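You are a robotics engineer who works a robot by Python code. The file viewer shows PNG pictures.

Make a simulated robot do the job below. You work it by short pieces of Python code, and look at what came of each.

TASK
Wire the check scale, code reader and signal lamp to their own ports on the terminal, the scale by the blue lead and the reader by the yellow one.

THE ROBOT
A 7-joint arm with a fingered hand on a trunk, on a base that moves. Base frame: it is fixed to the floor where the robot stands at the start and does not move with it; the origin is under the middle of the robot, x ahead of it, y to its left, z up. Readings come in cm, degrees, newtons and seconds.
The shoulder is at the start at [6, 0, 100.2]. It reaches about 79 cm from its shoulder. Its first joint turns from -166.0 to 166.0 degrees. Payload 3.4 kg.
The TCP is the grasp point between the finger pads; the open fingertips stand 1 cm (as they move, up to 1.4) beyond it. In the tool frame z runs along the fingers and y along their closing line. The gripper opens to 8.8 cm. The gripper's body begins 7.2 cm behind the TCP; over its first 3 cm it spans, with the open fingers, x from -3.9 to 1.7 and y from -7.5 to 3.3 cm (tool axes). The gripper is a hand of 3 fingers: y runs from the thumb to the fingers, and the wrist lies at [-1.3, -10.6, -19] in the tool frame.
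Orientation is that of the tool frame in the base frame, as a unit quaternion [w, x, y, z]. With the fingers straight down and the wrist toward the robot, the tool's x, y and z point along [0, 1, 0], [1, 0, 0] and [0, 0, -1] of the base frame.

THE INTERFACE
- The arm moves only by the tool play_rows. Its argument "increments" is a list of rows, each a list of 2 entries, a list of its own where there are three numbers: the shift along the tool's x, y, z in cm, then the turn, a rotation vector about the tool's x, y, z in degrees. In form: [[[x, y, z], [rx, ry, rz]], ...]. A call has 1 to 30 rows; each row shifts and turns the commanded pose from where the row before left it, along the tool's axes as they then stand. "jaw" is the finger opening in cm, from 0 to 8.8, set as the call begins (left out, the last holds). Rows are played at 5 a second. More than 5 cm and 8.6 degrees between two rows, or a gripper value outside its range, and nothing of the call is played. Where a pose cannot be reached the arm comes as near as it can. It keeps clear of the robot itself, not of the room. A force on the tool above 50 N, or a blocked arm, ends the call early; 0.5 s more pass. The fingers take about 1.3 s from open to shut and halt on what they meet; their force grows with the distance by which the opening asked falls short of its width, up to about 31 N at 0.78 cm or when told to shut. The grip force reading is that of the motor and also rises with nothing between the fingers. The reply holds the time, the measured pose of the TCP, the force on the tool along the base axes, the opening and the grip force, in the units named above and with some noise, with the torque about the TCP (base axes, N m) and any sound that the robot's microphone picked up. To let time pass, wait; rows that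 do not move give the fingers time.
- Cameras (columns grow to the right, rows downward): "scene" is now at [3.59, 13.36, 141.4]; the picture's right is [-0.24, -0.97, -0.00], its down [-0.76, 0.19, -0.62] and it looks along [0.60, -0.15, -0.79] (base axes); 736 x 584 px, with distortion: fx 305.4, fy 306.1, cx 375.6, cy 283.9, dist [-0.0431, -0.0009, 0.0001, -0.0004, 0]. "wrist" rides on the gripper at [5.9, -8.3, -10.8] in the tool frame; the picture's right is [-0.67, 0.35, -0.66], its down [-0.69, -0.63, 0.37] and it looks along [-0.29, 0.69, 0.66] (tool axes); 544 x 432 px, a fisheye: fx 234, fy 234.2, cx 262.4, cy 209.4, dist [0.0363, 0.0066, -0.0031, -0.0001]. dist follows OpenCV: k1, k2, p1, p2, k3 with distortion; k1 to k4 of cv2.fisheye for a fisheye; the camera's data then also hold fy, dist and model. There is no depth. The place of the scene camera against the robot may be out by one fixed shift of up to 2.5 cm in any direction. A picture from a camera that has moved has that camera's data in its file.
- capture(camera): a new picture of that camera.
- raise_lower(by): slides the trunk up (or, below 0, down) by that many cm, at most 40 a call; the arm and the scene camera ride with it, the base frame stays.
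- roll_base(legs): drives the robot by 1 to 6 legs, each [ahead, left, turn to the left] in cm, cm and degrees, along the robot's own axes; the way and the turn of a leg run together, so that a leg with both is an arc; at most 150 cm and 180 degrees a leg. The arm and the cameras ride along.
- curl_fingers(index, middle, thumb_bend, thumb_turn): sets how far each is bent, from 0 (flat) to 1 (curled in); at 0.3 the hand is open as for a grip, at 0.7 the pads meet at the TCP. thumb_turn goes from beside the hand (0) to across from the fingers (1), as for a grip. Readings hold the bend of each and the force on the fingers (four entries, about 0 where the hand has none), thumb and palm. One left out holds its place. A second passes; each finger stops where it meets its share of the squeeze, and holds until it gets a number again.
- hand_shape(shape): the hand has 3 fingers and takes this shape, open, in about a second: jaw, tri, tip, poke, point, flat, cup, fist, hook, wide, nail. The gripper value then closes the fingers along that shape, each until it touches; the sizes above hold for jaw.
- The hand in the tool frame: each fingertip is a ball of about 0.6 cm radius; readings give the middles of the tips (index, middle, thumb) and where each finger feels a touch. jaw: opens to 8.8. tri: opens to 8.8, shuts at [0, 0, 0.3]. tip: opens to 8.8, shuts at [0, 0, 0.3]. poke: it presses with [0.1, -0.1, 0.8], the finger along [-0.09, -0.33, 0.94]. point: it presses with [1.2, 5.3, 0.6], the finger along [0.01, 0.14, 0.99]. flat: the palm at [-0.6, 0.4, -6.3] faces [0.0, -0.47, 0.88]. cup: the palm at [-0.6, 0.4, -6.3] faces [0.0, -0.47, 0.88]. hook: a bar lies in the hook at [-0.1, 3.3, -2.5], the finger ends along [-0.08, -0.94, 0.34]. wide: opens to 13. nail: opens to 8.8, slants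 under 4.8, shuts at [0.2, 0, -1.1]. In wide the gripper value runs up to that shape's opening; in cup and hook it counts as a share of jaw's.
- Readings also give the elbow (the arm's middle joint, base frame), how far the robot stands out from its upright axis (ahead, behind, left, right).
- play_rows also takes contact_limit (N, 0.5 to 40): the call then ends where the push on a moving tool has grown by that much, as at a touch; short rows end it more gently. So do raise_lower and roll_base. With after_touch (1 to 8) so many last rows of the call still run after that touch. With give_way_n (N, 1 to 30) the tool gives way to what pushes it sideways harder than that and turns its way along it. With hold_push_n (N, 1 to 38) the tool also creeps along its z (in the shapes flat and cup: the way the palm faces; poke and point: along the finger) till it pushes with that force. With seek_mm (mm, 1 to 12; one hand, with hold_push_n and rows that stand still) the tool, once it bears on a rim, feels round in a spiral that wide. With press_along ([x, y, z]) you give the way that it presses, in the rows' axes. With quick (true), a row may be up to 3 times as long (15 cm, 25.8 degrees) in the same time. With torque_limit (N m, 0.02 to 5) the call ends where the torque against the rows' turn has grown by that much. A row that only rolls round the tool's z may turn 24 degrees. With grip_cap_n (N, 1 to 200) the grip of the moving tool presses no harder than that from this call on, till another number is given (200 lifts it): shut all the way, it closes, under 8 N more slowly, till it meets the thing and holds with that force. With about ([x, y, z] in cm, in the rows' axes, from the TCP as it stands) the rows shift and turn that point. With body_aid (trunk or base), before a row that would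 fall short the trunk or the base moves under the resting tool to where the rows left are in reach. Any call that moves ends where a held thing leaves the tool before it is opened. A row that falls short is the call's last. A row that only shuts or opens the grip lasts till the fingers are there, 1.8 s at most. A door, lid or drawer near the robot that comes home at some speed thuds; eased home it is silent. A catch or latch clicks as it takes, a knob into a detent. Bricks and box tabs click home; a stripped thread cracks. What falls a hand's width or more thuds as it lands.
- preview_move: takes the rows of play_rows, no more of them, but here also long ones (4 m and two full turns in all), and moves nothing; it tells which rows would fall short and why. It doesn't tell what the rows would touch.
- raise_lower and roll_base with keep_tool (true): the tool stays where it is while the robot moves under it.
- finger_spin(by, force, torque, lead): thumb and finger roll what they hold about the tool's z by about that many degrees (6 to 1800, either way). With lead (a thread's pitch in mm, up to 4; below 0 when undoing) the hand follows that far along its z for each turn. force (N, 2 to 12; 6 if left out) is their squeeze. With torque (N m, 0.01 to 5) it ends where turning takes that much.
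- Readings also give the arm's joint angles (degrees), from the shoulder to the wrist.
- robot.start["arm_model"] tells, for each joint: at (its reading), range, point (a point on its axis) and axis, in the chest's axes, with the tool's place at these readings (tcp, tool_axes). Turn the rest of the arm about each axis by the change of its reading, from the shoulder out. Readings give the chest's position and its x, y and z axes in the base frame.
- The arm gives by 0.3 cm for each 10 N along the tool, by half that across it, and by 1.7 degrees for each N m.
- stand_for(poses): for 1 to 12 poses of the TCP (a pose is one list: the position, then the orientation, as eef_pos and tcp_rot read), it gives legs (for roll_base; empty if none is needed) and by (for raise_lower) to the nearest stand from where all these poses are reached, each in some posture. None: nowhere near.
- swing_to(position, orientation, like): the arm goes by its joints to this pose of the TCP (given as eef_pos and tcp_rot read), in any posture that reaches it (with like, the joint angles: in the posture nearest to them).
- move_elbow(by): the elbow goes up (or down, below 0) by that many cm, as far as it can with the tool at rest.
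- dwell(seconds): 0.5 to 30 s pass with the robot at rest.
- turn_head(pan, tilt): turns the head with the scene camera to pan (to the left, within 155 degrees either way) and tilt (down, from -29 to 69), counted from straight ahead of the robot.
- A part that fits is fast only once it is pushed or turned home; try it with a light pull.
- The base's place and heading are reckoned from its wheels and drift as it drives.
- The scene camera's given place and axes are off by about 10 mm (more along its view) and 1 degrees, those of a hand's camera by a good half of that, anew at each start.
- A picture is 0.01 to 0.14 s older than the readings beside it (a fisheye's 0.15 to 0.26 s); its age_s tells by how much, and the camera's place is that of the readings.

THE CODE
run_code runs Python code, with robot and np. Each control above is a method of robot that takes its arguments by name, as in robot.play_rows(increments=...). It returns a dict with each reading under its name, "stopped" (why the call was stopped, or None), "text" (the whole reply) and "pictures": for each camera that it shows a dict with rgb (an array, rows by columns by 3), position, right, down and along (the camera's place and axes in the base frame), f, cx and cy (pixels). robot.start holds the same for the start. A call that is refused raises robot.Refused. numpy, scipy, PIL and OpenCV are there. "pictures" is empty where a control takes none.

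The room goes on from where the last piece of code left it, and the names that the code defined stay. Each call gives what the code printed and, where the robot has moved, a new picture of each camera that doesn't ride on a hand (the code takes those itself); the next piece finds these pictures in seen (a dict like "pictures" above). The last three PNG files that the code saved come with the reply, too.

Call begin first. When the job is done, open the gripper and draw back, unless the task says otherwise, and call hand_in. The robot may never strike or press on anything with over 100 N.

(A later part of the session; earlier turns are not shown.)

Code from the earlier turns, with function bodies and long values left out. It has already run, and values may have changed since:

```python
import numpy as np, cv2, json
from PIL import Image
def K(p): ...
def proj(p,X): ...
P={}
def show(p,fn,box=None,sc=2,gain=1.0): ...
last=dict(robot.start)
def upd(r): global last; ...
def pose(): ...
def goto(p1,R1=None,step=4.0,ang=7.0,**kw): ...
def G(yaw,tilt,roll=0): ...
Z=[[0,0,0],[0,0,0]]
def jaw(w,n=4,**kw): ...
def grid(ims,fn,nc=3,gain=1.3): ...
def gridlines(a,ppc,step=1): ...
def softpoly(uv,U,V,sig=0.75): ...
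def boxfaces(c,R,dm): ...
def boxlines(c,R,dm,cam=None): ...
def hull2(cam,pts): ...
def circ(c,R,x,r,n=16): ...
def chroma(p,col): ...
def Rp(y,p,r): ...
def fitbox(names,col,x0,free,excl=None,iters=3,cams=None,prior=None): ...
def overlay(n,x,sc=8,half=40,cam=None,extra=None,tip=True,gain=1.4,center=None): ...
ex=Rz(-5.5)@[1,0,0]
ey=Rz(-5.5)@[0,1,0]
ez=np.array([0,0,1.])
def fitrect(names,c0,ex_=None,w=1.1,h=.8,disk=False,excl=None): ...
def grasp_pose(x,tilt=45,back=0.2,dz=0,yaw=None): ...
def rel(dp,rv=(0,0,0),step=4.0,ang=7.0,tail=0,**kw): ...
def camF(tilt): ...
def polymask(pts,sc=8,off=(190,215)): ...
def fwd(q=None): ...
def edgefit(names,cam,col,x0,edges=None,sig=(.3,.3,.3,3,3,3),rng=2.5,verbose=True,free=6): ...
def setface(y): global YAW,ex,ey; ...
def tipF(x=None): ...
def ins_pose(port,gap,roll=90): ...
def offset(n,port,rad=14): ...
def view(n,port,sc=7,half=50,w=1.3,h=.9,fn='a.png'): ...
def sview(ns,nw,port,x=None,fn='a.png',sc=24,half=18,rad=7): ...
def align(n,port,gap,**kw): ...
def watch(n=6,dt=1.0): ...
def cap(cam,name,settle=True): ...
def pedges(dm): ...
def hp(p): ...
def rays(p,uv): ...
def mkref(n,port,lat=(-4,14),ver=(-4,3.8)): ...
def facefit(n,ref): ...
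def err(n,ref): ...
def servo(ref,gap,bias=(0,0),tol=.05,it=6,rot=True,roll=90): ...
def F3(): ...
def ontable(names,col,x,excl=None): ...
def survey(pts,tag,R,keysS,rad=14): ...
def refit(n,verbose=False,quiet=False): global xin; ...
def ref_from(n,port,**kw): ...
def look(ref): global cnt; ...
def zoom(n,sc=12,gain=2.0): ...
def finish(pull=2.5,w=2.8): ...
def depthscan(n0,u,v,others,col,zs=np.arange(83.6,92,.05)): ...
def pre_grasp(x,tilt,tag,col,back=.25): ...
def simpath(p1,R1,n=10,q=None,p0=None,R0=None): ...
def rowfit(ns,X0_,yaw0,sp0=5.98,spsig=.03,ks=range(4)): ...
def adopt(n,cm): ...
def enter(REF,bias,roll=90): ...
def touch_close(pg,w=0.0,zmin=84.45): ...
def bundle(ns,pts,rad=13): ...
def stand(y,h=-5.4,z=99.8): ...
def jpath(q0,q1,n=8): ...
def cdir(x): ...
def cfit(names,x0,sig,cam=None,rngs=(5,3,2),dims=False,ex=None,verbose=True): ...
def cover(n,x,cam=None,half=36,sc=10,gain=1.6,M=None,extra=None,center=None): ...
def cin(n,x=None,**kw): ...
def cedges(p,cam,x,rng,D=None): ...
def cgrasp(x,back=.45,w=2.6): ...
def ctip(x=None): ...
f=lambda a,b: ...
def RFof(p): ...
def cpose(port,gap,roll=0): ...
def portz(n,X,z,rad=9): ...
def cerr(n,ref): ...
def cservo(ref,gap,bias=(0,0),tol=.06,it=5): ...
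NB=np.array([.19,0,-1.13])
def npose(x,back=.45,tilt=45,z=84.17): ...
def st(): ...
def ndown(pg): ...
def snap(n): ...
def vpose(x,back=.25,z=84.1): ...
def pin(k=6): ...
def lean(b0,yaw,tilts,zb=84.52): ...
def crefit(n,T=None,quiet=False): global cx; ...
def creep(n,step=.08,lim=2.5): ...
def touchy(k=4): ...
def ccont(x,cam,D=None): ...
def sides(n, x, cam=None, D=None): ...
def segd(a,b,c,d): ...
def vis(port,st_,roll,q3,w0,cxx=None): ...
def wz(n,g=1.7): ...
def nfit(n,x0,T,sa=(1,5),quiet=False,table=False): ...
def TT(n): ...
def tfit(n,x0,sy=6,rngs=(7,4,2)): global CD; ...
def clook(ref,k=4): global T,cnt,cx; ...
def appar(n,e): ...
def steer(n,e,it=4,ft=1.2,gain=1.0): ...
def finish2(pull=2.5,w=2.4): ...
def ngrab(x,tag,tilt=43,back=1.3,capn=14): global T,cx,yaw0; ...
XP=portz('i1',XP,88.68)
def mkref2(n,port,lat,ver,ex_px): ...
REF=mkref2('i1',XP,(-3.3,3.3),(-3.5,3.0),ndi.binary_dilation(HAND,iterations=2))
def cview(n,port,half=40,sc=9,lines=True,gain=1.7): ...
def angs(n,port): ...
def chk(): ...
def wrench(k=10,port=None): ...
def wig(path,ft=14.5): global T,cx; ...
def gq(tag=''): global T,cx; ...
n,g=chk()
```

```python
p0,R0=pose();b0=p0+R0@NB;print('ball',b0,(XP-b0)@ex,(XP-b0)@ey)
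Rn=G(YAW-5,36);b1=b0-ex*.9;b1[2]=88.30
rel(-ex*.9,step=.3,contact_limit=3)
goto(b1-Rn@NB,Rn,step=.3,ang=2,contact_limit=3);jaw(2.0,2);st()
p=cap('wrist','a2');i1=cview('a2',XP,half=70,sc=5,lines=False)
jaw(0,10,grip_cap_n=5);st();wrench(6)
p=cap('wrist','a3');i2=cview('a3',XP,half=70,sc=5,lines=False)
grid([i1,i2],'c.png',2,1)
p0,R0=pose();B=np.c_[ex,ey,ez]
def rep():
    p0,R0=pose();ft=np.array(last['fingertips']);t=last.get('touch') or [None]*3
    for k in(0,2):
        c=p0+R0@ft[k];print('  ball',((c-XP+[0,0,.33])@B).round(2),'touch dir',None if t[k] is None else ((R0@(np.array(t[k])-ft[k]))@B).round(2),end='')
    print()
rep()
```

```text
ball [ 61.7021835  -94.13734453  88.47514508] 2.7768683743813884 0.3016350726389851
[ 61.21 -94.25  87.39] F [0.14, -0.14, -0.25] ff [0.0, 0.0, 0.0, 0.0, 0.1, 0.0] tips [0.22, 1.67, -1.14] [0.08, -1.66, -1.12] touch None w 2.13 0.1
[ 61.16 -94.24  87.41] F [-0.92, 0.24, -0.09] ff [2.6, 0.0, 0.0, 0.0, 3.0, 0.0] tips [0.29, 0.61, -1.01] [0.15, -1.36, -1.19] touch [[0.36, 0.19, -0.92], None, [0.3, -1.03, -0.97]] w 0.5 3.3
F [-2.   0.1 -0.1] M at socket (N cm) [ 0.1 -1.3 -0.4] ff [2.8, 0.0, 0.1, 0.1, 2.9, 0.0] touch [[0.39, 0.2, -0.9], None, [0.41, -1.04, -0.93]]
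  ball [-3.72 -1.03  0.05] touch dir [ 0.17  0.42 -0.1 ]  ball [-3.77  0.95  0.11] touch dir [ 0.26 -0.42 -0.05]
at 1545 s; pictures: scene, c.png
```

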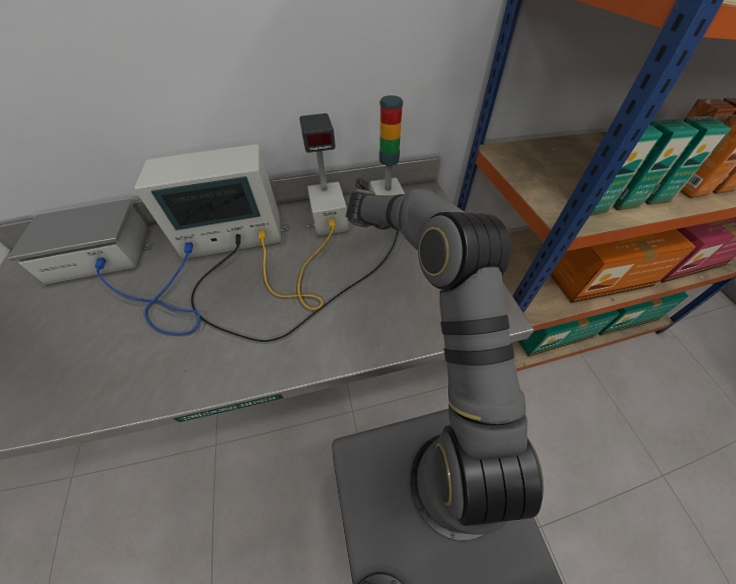

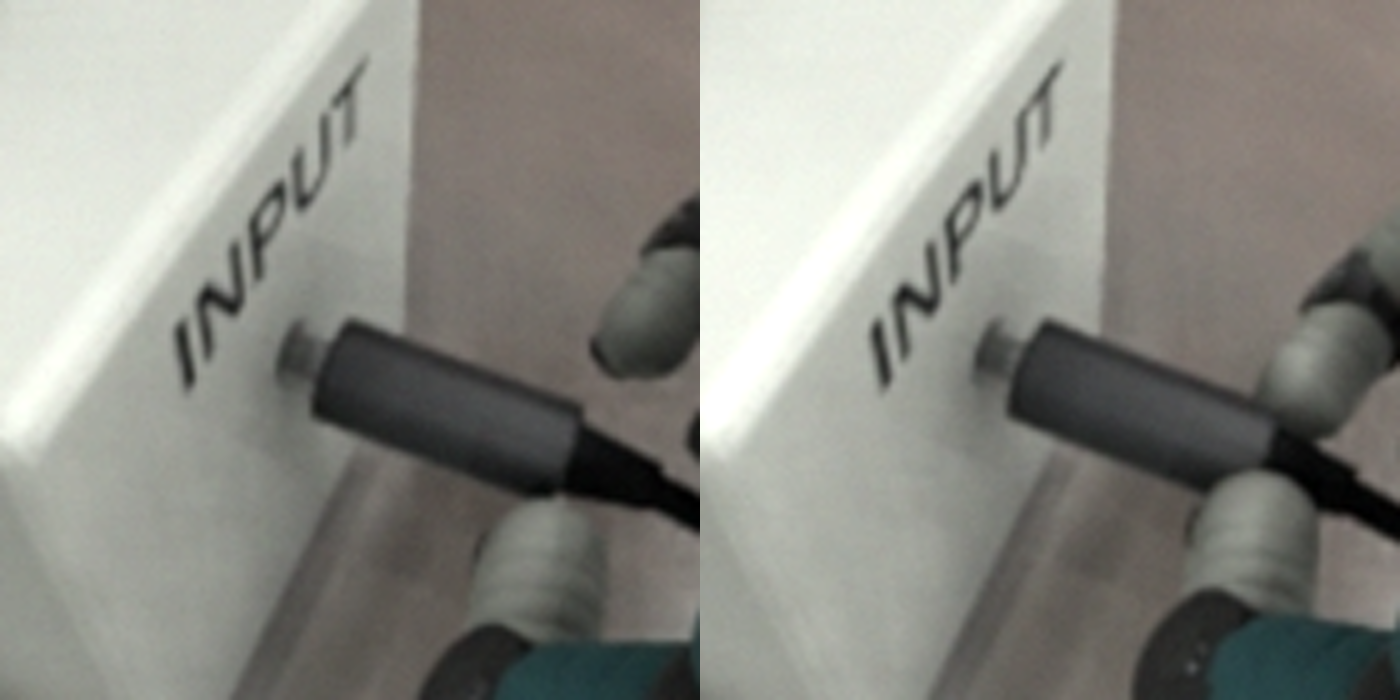

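```python
def vw(tag=''):
    cap('wrist','wv',False);p=P['wv'];u,v=proj(p,XP-ex*1.6)[0].astype(int);h=50
    im=cv2.resize(np.clip(p['rgb'].astype(float)*1.7,0,255).astype(np.uint8)[v-h:v+h,u-h:u+h],None,fx=4.5,fy=4.5,interpolation=cv2.INTER_CUBIC)
    im=np.ascontiguousarray(im);cv2.putText(im,tag,(8,28),0,.9,(255,0,0),2);return im
def wr(k=4,rows=None):
    port=XP-np.array([0,0,.33]);A=[];h=None
    for i in range(k):
        r=upd(robot.play_rows(increments=[Z]));A.append(np.r_[r['ft_force'],np.array(r['torque'])*100,r['eef_pos']]);h=h or r.get('heard')
    A=np.array(A).mean(0);F=A[:3];M=A[3:6]-np.cross(port-A[6:],F)
    print('F',(F@B).round(1),'M',(M@B).round(1),'ff',last['finger forces'][0:5:4],last['finger forces'][1],h or '',end='');rep();return F@B,M@B,h
ims=[]
r=jaw(0,4,grip_cap_n=10);print(r.get('heard'));F,M,h=wr();ims.append(vw('%.0f'%F[0]))
for i in range(5):
    d=ex*.13+ez*np.clip(M[1]*.012,-.06,.06)+ey*np.clip(-M[2]*.012,-.06,.06)
    r=rel(d,tail=1);F,M,h=wr();ims.append(vw('%.0f'%F[0]))
    if r.get('heard') or h: print('HEARD',r.get('heard'),h);break
    if F[0]<-11: break
grid(ims,'c.png',3,1)
```

```text
None
F [-1.5  0.1  0.1] M [-1.5 -0.  -0.6] ff [5.2, 4.6] 0.1   ball [-3.71 -1.03  0.05] touch dir [ 0.36  0.41 -0.09]  ball [-3.84  0.93  0.16] touch dir [ 0.6  -0.4  -0.15]
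F [-5.   0.1 -0.4] M [ 0.8  0.6 -1.5] ff [10.2, 9.2] 0.0   ball [-3.67 -1.05  0.05] touch dir [ 0.2   0.38 -0.14]  ball [-3.8   0.91  0.16] touch dir [ 0.57 -0.35 -0.27]
F [-8.2 -0.   0.1] M [-0.5  1.5  0.5] ff [11.5, 10.1] 0.1   ball [-3.58 -0.81 -0.01] touch dir [ 0.25  0.35 -0.08]  ball [-3.71  1.15  0.1 ] touch dir [ 0.55 -0.48 -0.29]
F [-8.8 -0.  -0.2] M [-0.1  1.3  0.5] ff [11.7, 10.7] 0.1   ball [-3.55 -0.77 -0.  ] touch dir [ 0.07  0.22 -0.05]  ball [-3.69  1.19  0.11] touch dir [ 0.55 -0.41 -0.28]
F [-5.8  0.8  0.6] M [-1.6  1.3  0.1] ff [11.1, 12.1] 0.1   ball [-3.06 -0.99  0.19] touch dir [ 0.14  0.35 -0.05]  ball [-3.25  0.95  0.09] touch dir [ 0.14 -0.47 -0.02]
F [-5.3  0.9 -0. ] M [-1.3 -1.4 -0.5] ff [11.2, 11.6] 0.0   ball [-3.01 -0.97  0.2 ] touch dir [ 0.03  0.33 -0.04]  ball [-3.03  0.94  0.29] touch dir [ 0.2  -0.43 -0.11]
at 1557 s; pictures: scene, c.png
```

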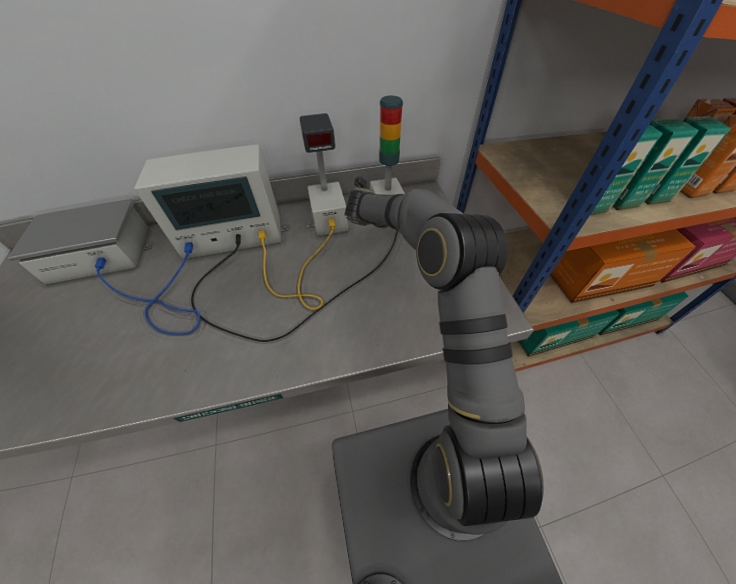

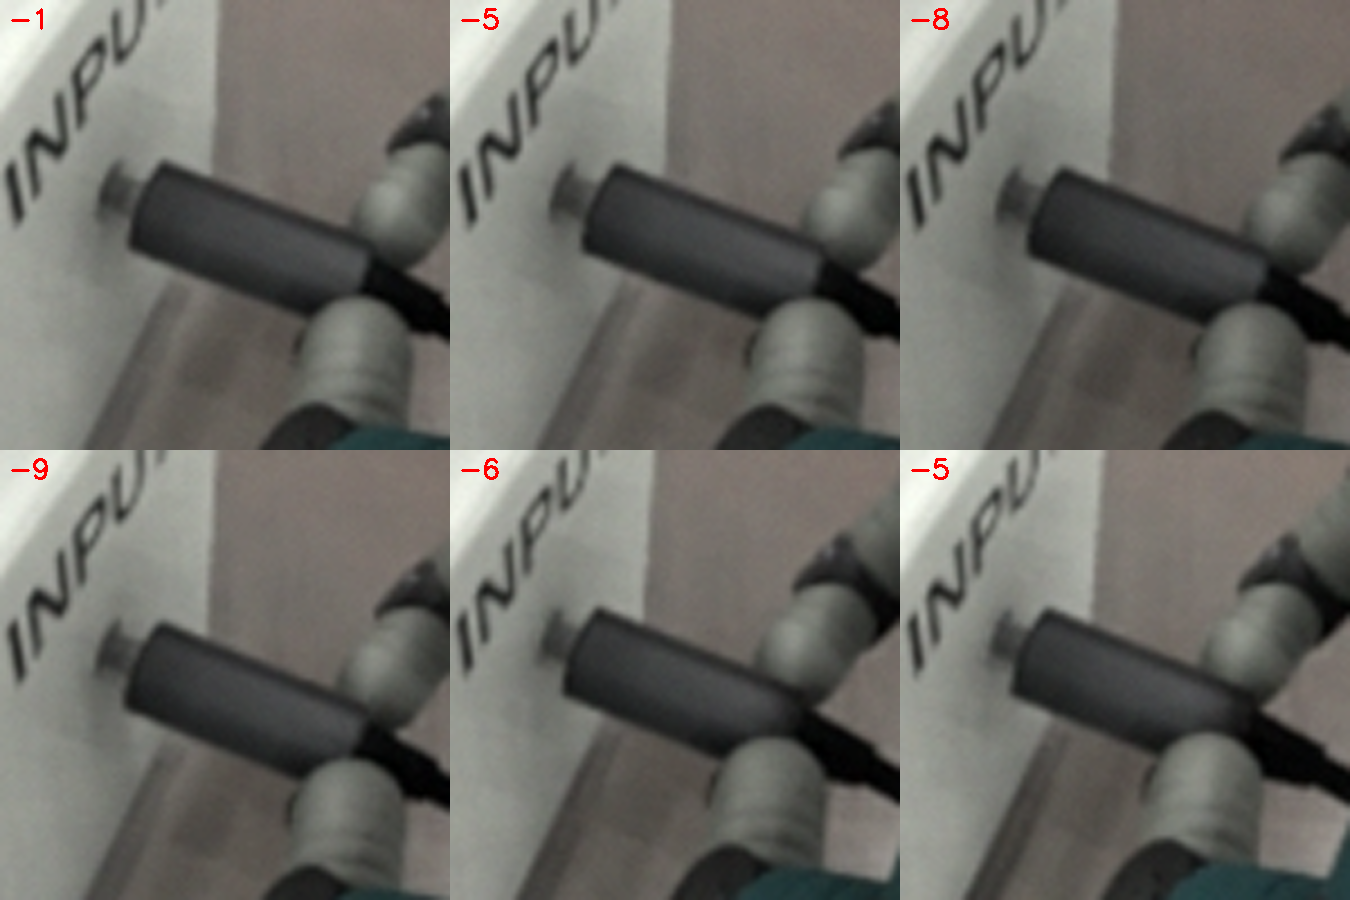

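```python
rel(-ex*.15,tail=2);print(F3())
jaw(2.0,6);p0,R0=pose();b0=p0+R0@NB;print(((b0-XP+[0,0,.33])@B).round(2))
b1=b0+ex*(-3.72-(b0-XP)@ex);b1[2]=88.30
goto(b1-Rn@NB,Rn,step=.3,ang=2,contact_limit=3);jaw(2.0,2)
ims=[vw('open')]
jaw(0,10,grip_cap_n=5);F,M,h=wr();ims.append(vw('%.0f'%F[0]))
r=jaw(0,4,grip_cap_n=12);F,M,h=wr();ims.append(vw('%.0f'%F[0]))
r=jaw(0,4,grip_cap_n=20);F,M,h=wr();ims.append(vw('%.0f'%F[0]))
grid(ims,'c.png',2,1)
```

```text
[-4.   0.7 -0.2]
[-3.38 -0.24  0.04]
F [-1.6  0.   0. ] M [-1.  -0.7 -0.1] ff [5.2, 4.9] 0.0   ball [-3.58 -1.01 -0.16] touch dir [0.08 0.36 0.  ]  ball [-3.65  0.99 -0.01] touch dir [ 0.18 -0.54 -0.04]
F [-3.4 -0.4  0.2] M [1.4 0.8 0.6] ff [10.9, 10.1] 0.0   ball [-3.53 -0.86  0.02] touch dir [0.24 0.28 0.02]  ball [-3.46  0.91 -0.03] touch dir [ 0.22 -0.31  0.05]
F [-3.9 -0.9  0. ] M [-0.9 -2.2 -0.8] ff [18.1, 16.9] 0.1   ball [-3.56 -0.86  0.01] touch dir [ 0.25  0.24 -0.07]  ball [-3.66  0.97 -0.02] touch dir [ 0.54 -0.35 -0.16]
at 1571 s; pictures: scene, c.png
```

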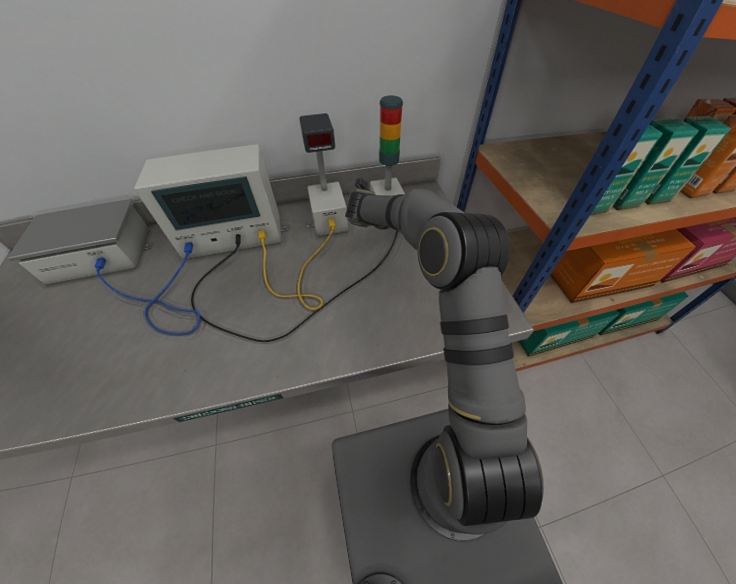

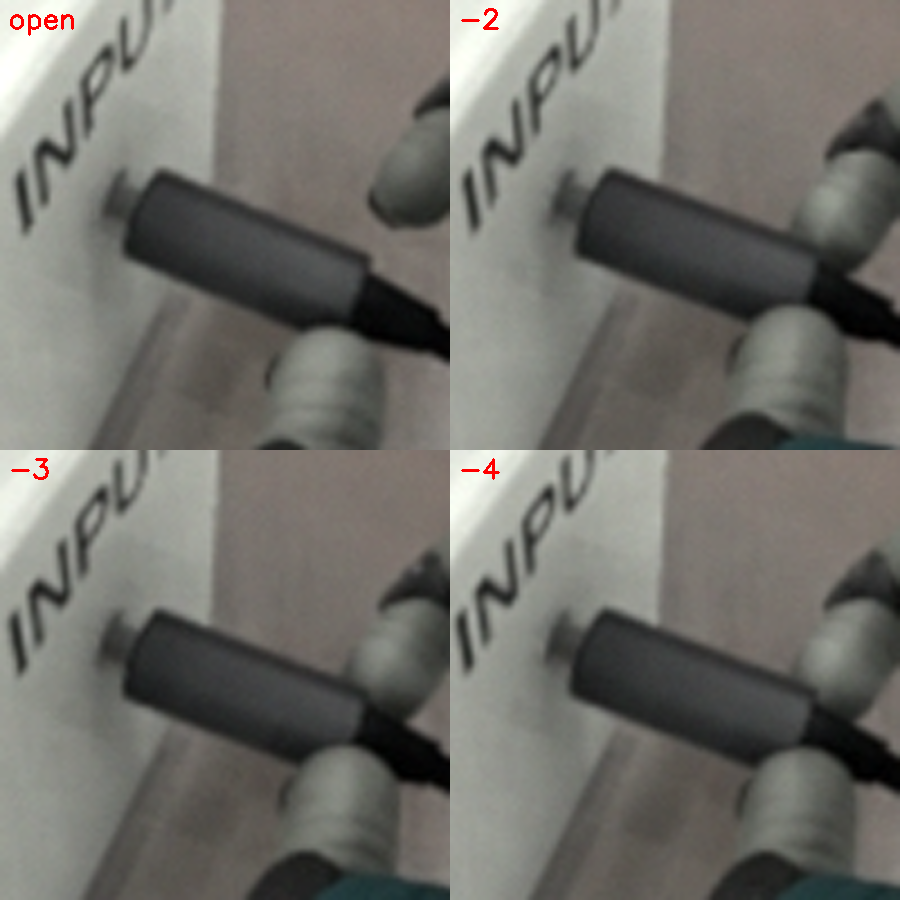

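```python
ims=[]
for i in range(9):
    d=ex*.13+ez*np.clip(M[1]*.01,-.05,.05)+ey*np.clip(-M[2]*.01,-.05,.05)
    r=rel(d,tail=1);F,M,h=wr();ims.append(vw('%.0f'%F[0]))
    if r.get('heard') or h: print('HEARD',r.get('heard'),h);break
    if F[0]<-16.5: break
grid(ims,'c.png',3,1)
```

```text
F [-7.1 -0.2  0.4] M [-2.3  3.5  0.2] ff [18.1, 18.8] 0.1   ball [-3.58 -0.85 -0.18] touch dir [ 0.38  0.25 -0.08]  ball [-3.72  0.89 -0.13] touch dir [ 0.53 -0.37 -0.22]
F [-11.3   0.4  -0.6] M [-1.   2.6  1. ] ff [19.1, 19.1] 0.0   ball [-3.59 -0.75 -0.07] touch dir [ 0.36  0.31 -0.12]  ball [-3.72  0.99 -0.02] touch dir [ 0.64 -0.34 -0.12]
F [-9.1  0.2 -0.1] M [-1.   1.7  2. ] ff [18.8, 19.0] 0.0   ball [-3.29 -0.78 -0.14] touch dir [ 0.26  0.25 -0.02]  ball [-3.42  0.95 -0.09] touch dir [ 0.61 -0.4  -0.24]
F [-9.3  0.7  0.1] M [-1.3  4.6  1.6] ff [18.4, 19.2] 0.0   ball [-3.18 -0.79 -0.07] touch dir [ 0.29  0.28 -0.02]  ball [-3.31  0.94 -0.02] touch dir [ 0.6  -0.38 -0.17]
HEARD snap None
at 1578 s; pictures: scene, c.png
```

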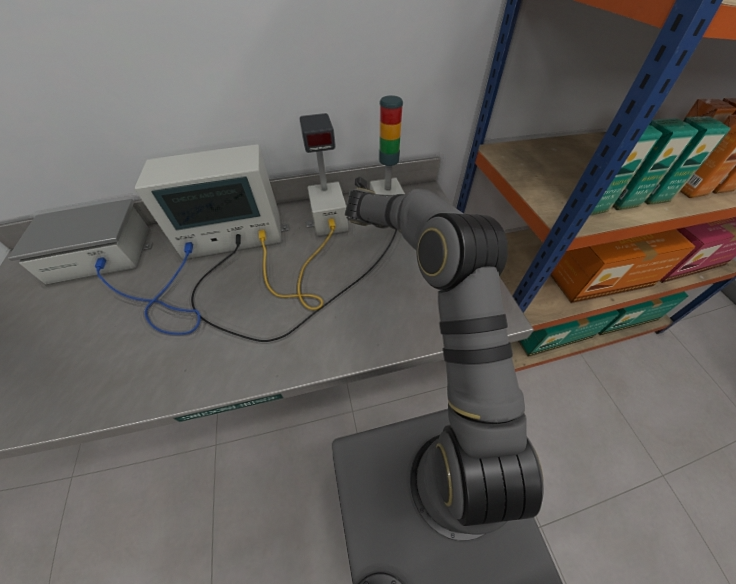

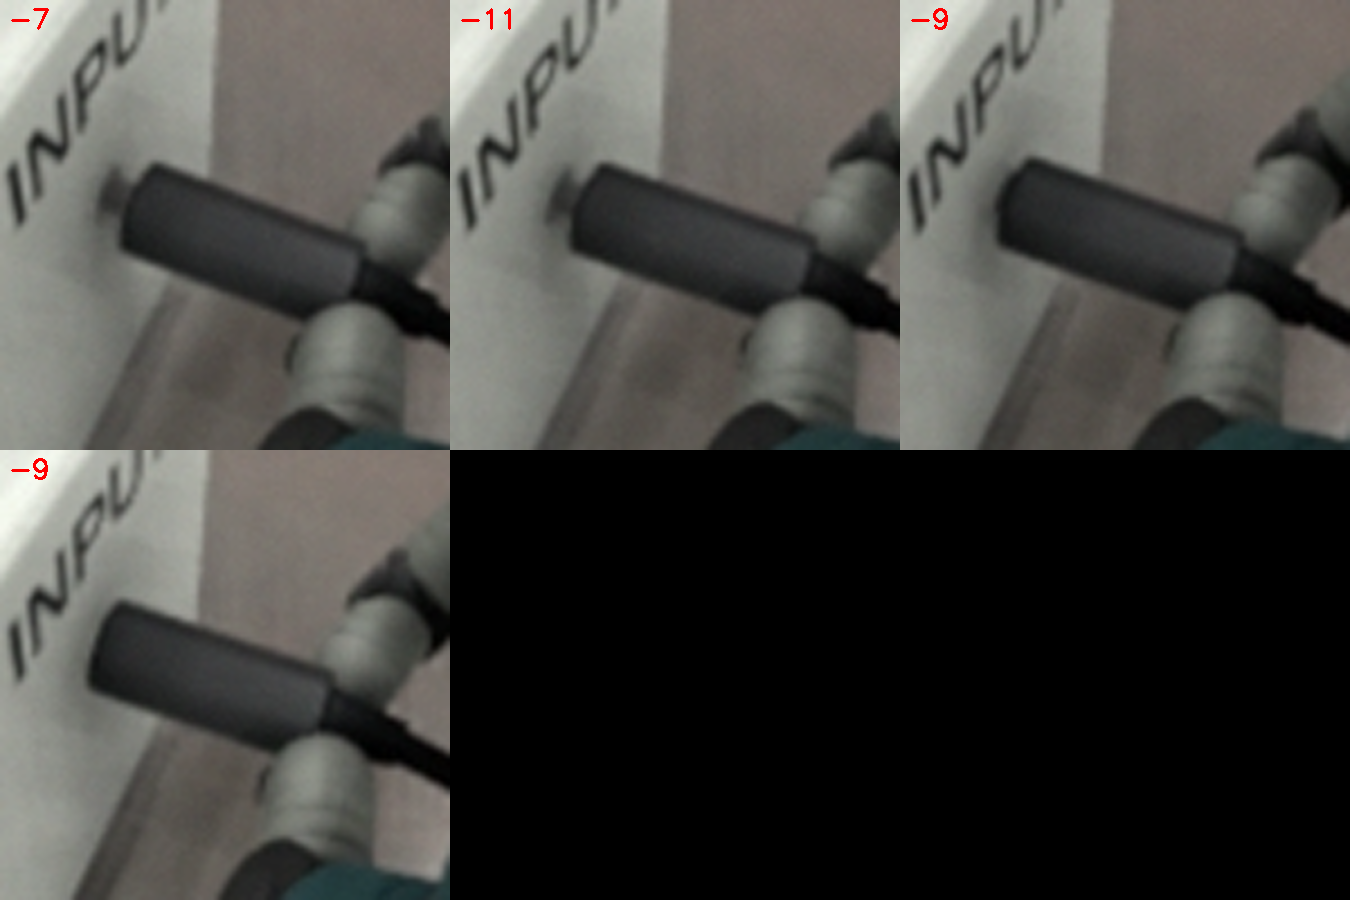

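```python
ims=[]
for i in range(3):
    r=rel(ex*.1+ez*np.clip(M[1]*.01,-.04,.04),tail=1);F,M,h=wr(3)
    if F[0]<-13: break
ims.append(vw('%.0f'%F[0]))
for i in range(16):
    r=rel(-ex*(.15 if F[0]<-5 else .08),tail=1);F,M,h=wr(3)
    if r.get('heard') or h: print('HEARD',r.get('heard'),h)
    if F[0]>2.3 or last['finger forces'][0]<2: break
ims.append(vw('%.0f'%F[0]))
grid(ims,'c.png',2,1)
```

```text
F [-10.1   0.4   0.5] M [-0.6  4.6  2.3] ff [19.1, 19.0] 0.0   ball [-3.18 -0.7  -0.13] touch dir [ 0.24  0.35 -0.12]  ball [-3.31  1.03 -0.08] touch dir [ 0.54 -0.37 -0.17]
F [-12.5   0.5  -1.4] M [ 0.4 -2.  -0.1] ff [19.5, 19.0] 0.0   ball [-3.2  -0.79  0.13] touch dir [ 0.36  0.32 -0.04]  ball [-3.33  0.94  0.18] touch dir [ 0.61 -0.38 -0.17]
F [-14.7   0.4   0.1] M [-0.2  0.1 -1.7] ff [20.5, 19.4] 0.0   ball [-3.18 -0.79  0.13] touch dir [ 0.33  0.2  -0.11]  ball [-3.31  0.95  0.18] touch dir [ 0.61 -0.35 -0.17]
F [-12.1   1.2   0.2] M [ 1.1  2.  -0.6] ff [19.1, 19.0] 0.0   ball [-3.2  -0.81  0.13] touch dir [ 0.29  0.28 -0.02]  ball [-3.33  0.93  0.18] touch dir [ 0.67 -0.28 -0.22]
F [-7.7  1.4  0.3] M [ 1.2  4.4 -1.3] ff [17.6, 18.3] 0.0   ball [-3.24 -0.77  0.1 ] touch dir [0.28 0.36 0.05]  ball [-3.3   0.98  0.2 ] touch dir [ 0.59 -0.47 -0.12]
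F [-6.9  1.4  0.1] M [ 1.7  1.1 -0. ] ff [17.4, 18.6] 0.0   ball [-3.25 -0.78  0.11] touch dir [ 0.32  0.28 -0.04]  ball [-3.24  0.9   0.09] touch dir [ 0.58 -0.3  -0.06]
F [-2.5  1.2 -0.9] M [ 0.9 -1.   2.3] ff [16.4, 17.9] 0.0   ball [-3.2  -0.57 -0.01] touch dir [ 0.31  0.1  -0.11]  ball [-3.22  0.92 -0.07] touch dir [ 0.55 -0.34 -0.08]
F [-1.4  1.7 -1.1] M [ 1.  -0.8  1.2] ff [16.2, 18.2] 0.0   ball [-3.22 -0.58 -0.  ] touch dir [ 0.25  0.11 -0.09]  ball [-3.16  0.94  0.02] touch dir [ 0.59 -0.34 -0.11]
F [-1.   1.3 -1.4] M [ 1.1 -2.5  0.7] ff [0.0, 0.0] 0.0   ball [-3.52 -0.28  0.  ] touch dir None  ball [-3.54  0.41  0.12] touch dir None
at 1591 s; pictures: scene, c.png
```

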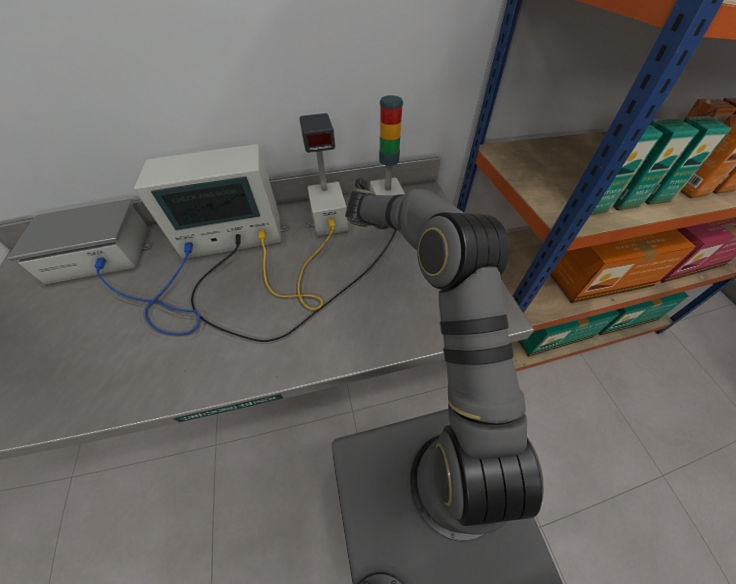

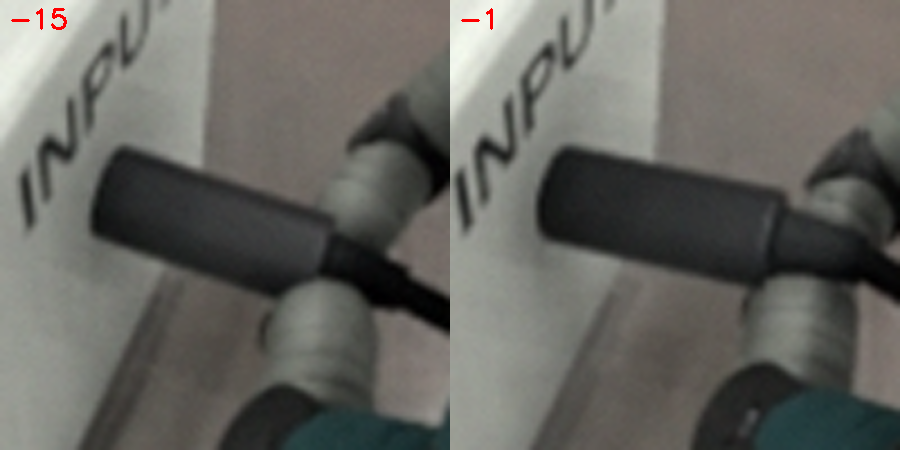

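```python
r=jaw(2.2,7);print(r.get('heard'));F,M,h=wr(4);ims=[vw('open')]
upd(robot.dwell(seconds=1));ims.append(vw('later'))
grid(ims,'c.png',2,1)
cap('wrist','a5');show(P['a5'],'w.png',sc=2,gain=1.5)
```

```text
None
F [0.3 0.4 0.7] M [-0.9  1.5 -0.4] ff [0.1, 0.0] 0.0   ball [-3.76 -2.09 -0.36] touch dir None  ball [-3.58  1.44 -0.27] touch dir None
at 1597 s; pictures: scene, c.png, w.png
```

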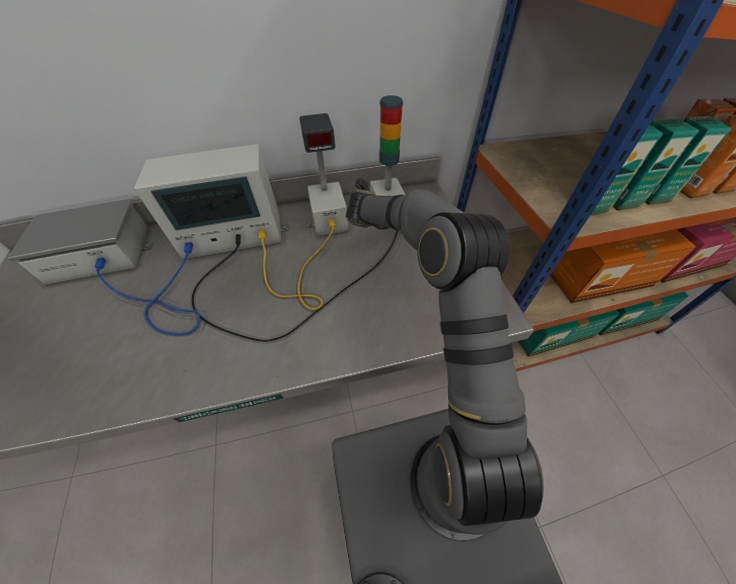

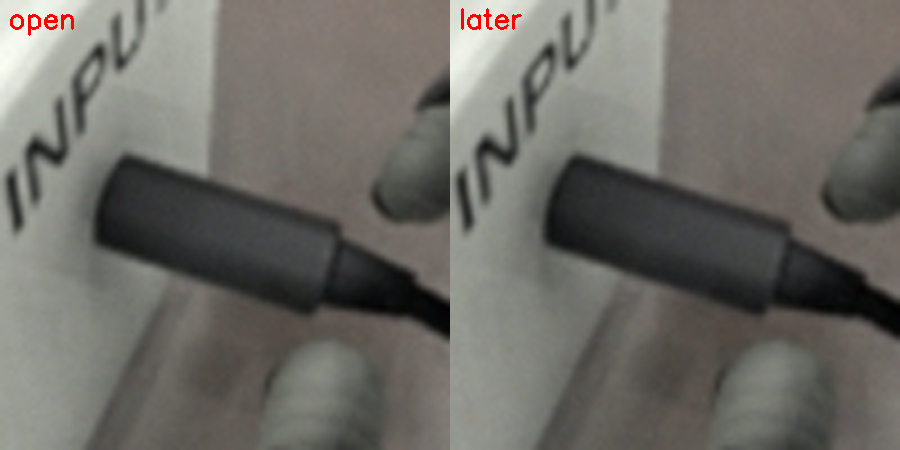

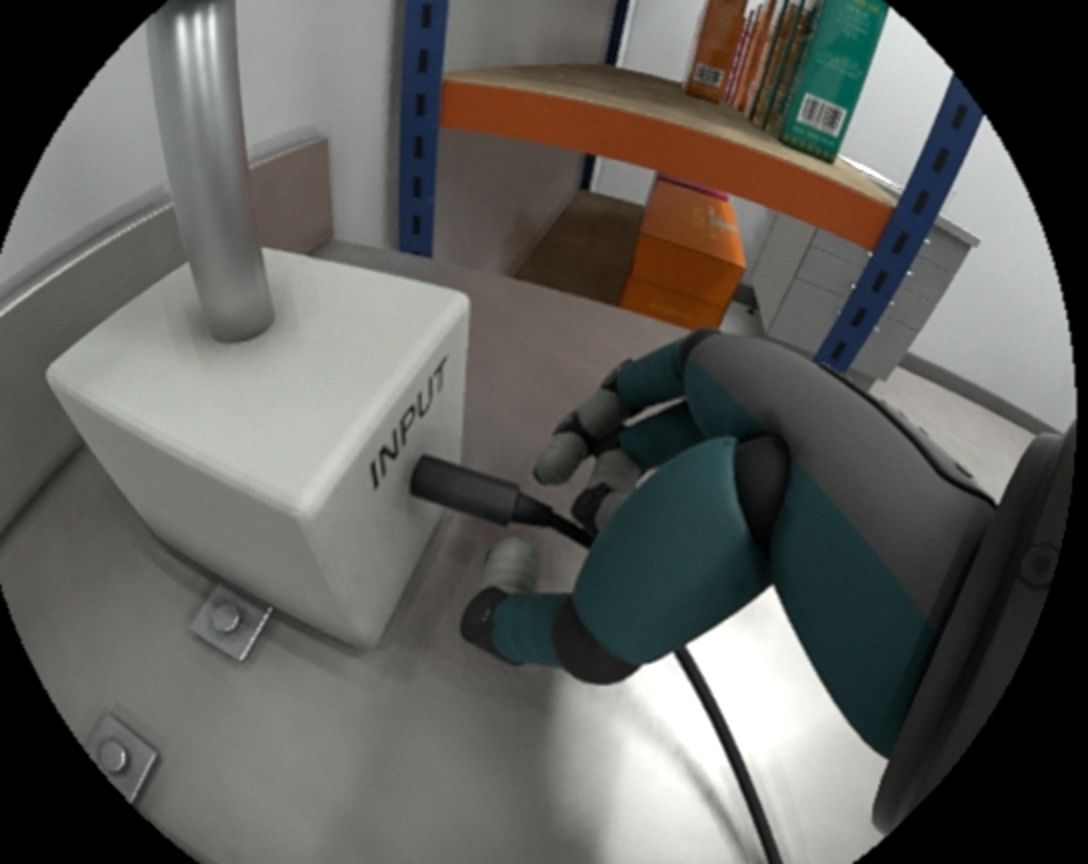

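```python
p0,R0=pose();b0=p0+R0@NB;print(((b0-XP+[0,0,.33])@B).round(2))
b1=b0+ex*(-2.6-(b0-XP)@ex);b1[2]=88.45
goto(np.r_[p0[:2],(b1-Rn@NB)[2]],Rn,step=.3,ang=2,contact_limit=3)
goto(b1-Rn@NB,Rn,step=.3,ang=2,contact_limit=3);jaw(2.2,2)
ims=[vw('open')]
r=jaw(0,10,grip_cap_n=5);F,M,h=wr();ims.append(vw('%.0f'%F[0]))
r=jaw(0,4,grip_cap_n=14);F,M,h=wr();ims.append(vw('%.0f'%F[0]))
grid(ims,'c.png',3,1)
```

```text
[-3.64 -0.33 -0.3 ]
off by [0.15 0.03 0.4 ] 0.7
F [-1.1  0.7  0.5] M [-1.2  1.5 -3.7] ff [4.9, 5.5] 0.1   ball [-2.62 -0.97 -0.  ] touch dir [ 0.06  0.39 -0.  ]  ball [-2.61  1.11  0.11] touch dir [-0.07 -0.49 -0.11]
F [-0.9 -0.5  0.3] M [-1.1  3.5 -1. ] ff [13.0, 12.6] 0.1   ball [-2.54 -0.86  0.13] touch dir [ 0.08  0.36 -0.22]  ball [-2.6   1.08  0.09] touch dir [ 0.17 -0.43 -0.15]
at 1607 s; pictures: scene, c.png
```

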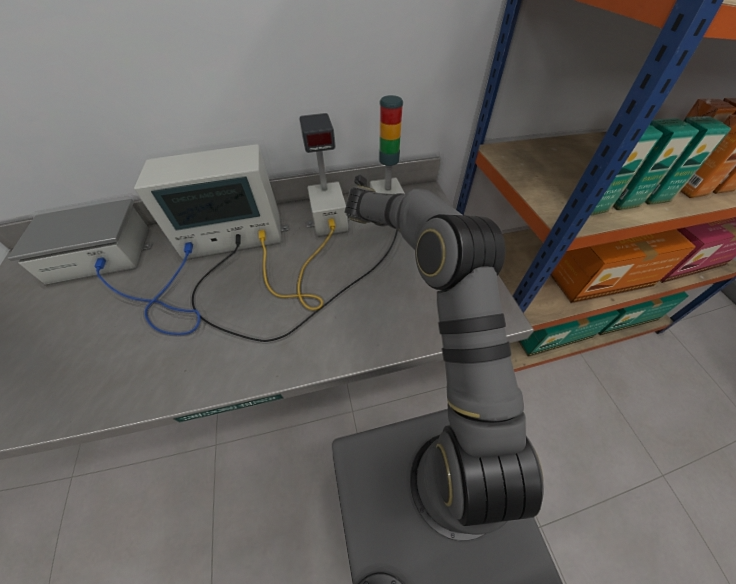

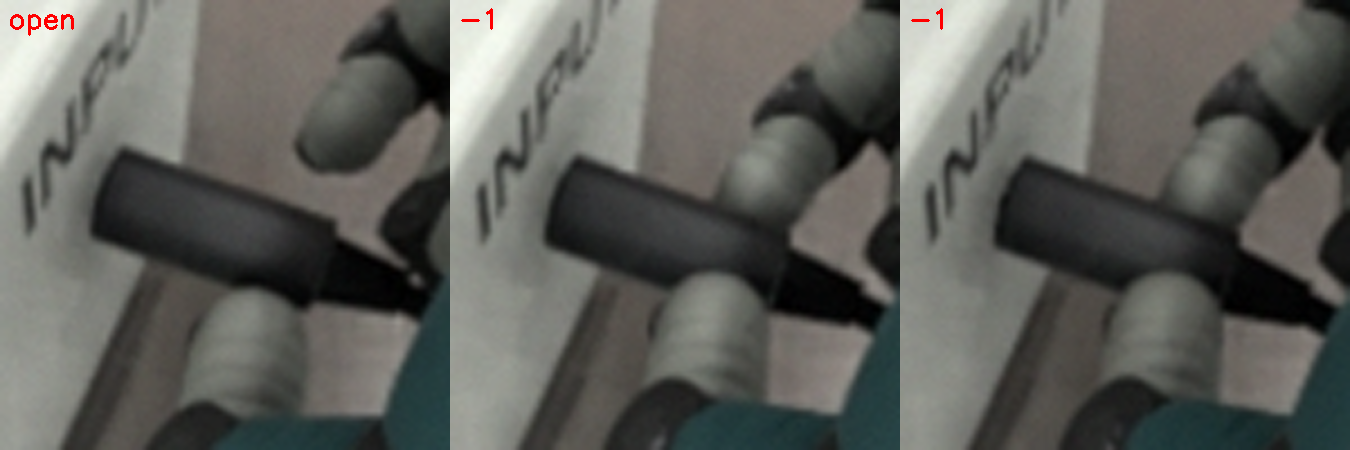

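```python
r=jaw(0,3,grip_cap_n=20);F,M,h=wr();ims=[vw('%.0f'%F[0])]
for i in range(7):
    d=ex*.12+ez*np.clip(M[1]*.01,-.05,.05)+ey*np.clip(-M[2]*.01,-.05,.05)
    r=rel(d,tail=1);F,M,h=wr();ims.append(vw('%.0f'%F[0]))
    if r.get('heard') or h: print('HEARD',r.get('heard'),h)
    if F[0]<-13: break
grid(ims,'c.png',4,1)
```

```text
F [-0.6 -0.7  0.2] M [ 0.   0.4 -0.4] ff [17.9, 17.7] 0.1   ball [-2.54 -0.87  0.14] touch dir [ 0.19  0.32 -0.22]  ball [-2.59  1.03  0.01] touch dir [ 0.19 -0.42 -0.12]
F [-3.2 -0.7  0.3] M [-0.5  2.9  1.6] ff [18.3, 18.1] 0.1   ball [-2.53 -0.87  0.14] touch dir [ 0.12  0.3  -0.24]  ball [-2.58  1.03  0.01] touch dir [ 0.08 -0.42 -0.11]
F [-6.   0.3  0.6] M [-1.1  4.2  1.2] ff [19.9, 20.6] 0.0   ball [-2.54 -0.84 -0.07] touch dir [0.18 0.31 0.01]  ball [-2.63  1.01  0.01] touch dir [ 0.4  -0.38 -0.06]
F [-8.7  0.6 -0.1] M [-2.   1.1 -1.1] ff [20.1, 21.1] 0.0   ball [-2.43 -0.85  0.02] touch dir [0.06 0.25 0.03]  ball [-2.54  1.    0.1 ] touch dir [ 0.32 -0.34 -0.08]
F [-11.2   1.6  -0. ] M [ 0.8  2.6 -1.7] ff [20.7, 21.8] 0.0   ball [-2.4  -0.86  0.02] touch dir [ 0.15  0.22 -0.03]  ball [-2.5   0.99  0.1 ] touch dir [ 0.28 -0.36 -0.12]
F [-13.    0.7   0. ] M [-0.7  0.7  0.9] ff [20.8, 22.3] 0.0   ball [-2.4  -0.79  0.2 ] touch dir [0.01 0.22 0.06]  ball [-2.5   1.06  0.28] touch dir [ 0.33 -0.34 -0.12]
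F [-14.4   1.4  -0.4] M [ 0.8 -0.1 -0.9] ff [21.0, 22.8] 0.0   ball [-2.26 -1.01  0.3 ] touch dir [ 0.09  0.31 -0.12]  ball [-2.34  0.96  0.27] touch dir [ 0.3  -0.53 -0.1 ]
at 1620 s; pictures: scene, c.png
```

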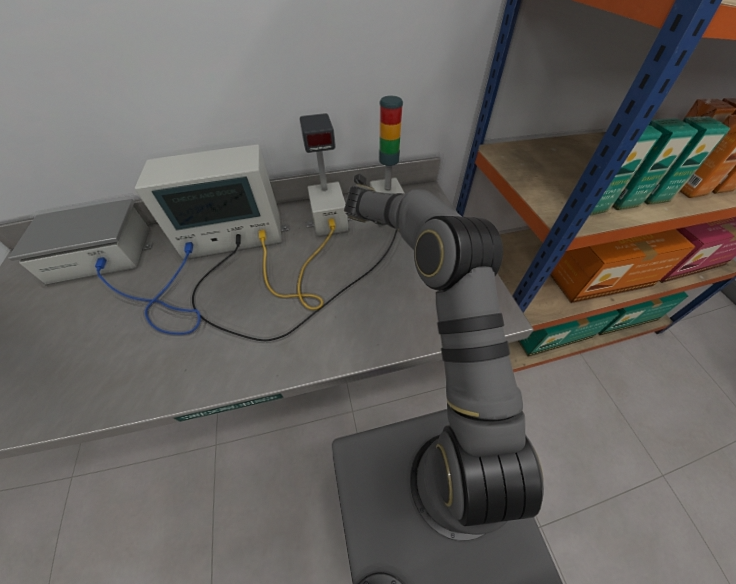

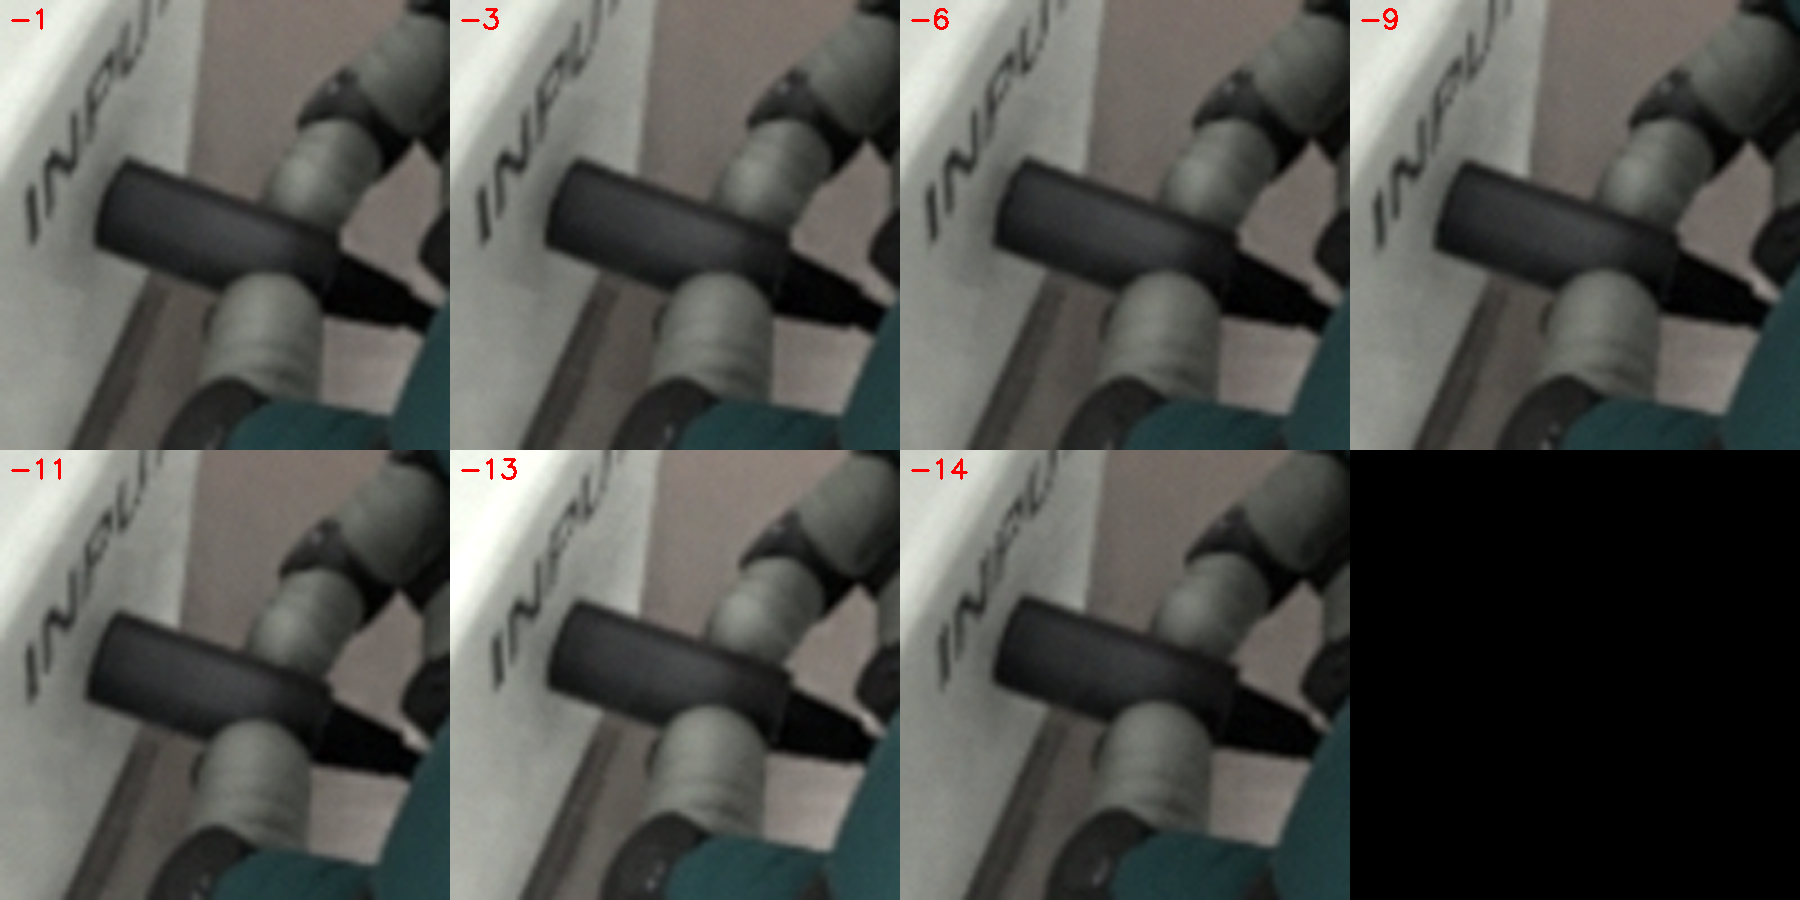

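```python
ims=[]
for i in range(14):
    d=-ex*(.18 if F[0]<-5 else .09)+ez*np.clip(M[1]*.008,-.04,.04)+ey*np.clip(-M[2]*.008,-.04,.04)
    r=rel(d,tail=1,**({'jaw':0,'grip_cap_n':13} if F[0]>-7 else {}));F,M,h=wr(3)
    if r.get('heard') or h: print('HEARD',r.get('heard'),h)
    if F[0]>-1.5: ims.append(vw('%.1f'%F[0]))
    if F[0]>2.6 or last['finger forces'][0]<2: break
grid(ims,'c.png',4,1)
```

```text
F [-9.8  1.   0. ] M [1.1 0.4 1. ] ff [21.0, 22.1] 0.0   ball [-2.25 -0.87  0.21] touch dir [ 0.08  0.16 -0.11]  ball [-2.36  0.97  0.26] touch dir [ 0.31 -0.44 -0.11]
F [-7.6  0.7 -0.4] M [-0.2  0.8  3.5] ff [20.7, 21.5] 0.0   ball [-2.4  -0.83  0.14] touch dir [ 0.05  0.14 -0.01]  ball [-2.46  0.98  0.29] touch dir [ 0.23 -0.37 -0.24]
F [-3.8  1.2  0.3] M [0.5 5.  2.3] ff [19.4, 21.3] 0.0   ball [-2.29 -0.71 -0.06] touch dir [-0.05  0.16 -0.02]  ball [-2.35  1.1   0.09] touch dir [ 0.34 -0.32 -0.18]
F [-2.8  1.   0.3] M [-4.9  1.6  3.7] ff [13.1, 14.6] 0.0   ball [-2.43 -0.82  0.17] touch dir [-0.11  0.29 -0.07]  ball [-2.35  1.09  0.27] touch dir [ 0.06 -0.44 -0.07]
F [0.1 1.2 0.7] M [-0.4  2.2  0.2] ff [12.5, 14.0] 0.1   ball [-2.44 -0.83  0.17] touch dir [-0.06  0.35 -0.05]  ball [-2.37  1.09  0.26] touch dir [ 0.19 -0.48 -0.09]
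F [ 0.8  2.  -0.3] M [-3.1 -0.4 -2.2] ff [11.4, 13.6] 0.1   ball [-2.44 -0.85  0.19] touch dir [-0.02  0.26 -0.03]  ball [-2.36  1.07  0.28] touch dir [ 0.14 -0.43 -0.02]
F [2.8 1.9 0.8] M [-1.4  1.5 -1.1] ff [11.7, 13.5] 0.1   ball [-2.47 -0.86  0.17] touch dir [-0.02  0.3   0.04]  ball [-2.39  1.06  0.26] touch dir [ 0.15 -0.46 -0.07]
at 1630 s; pictures: scene, c.png
```

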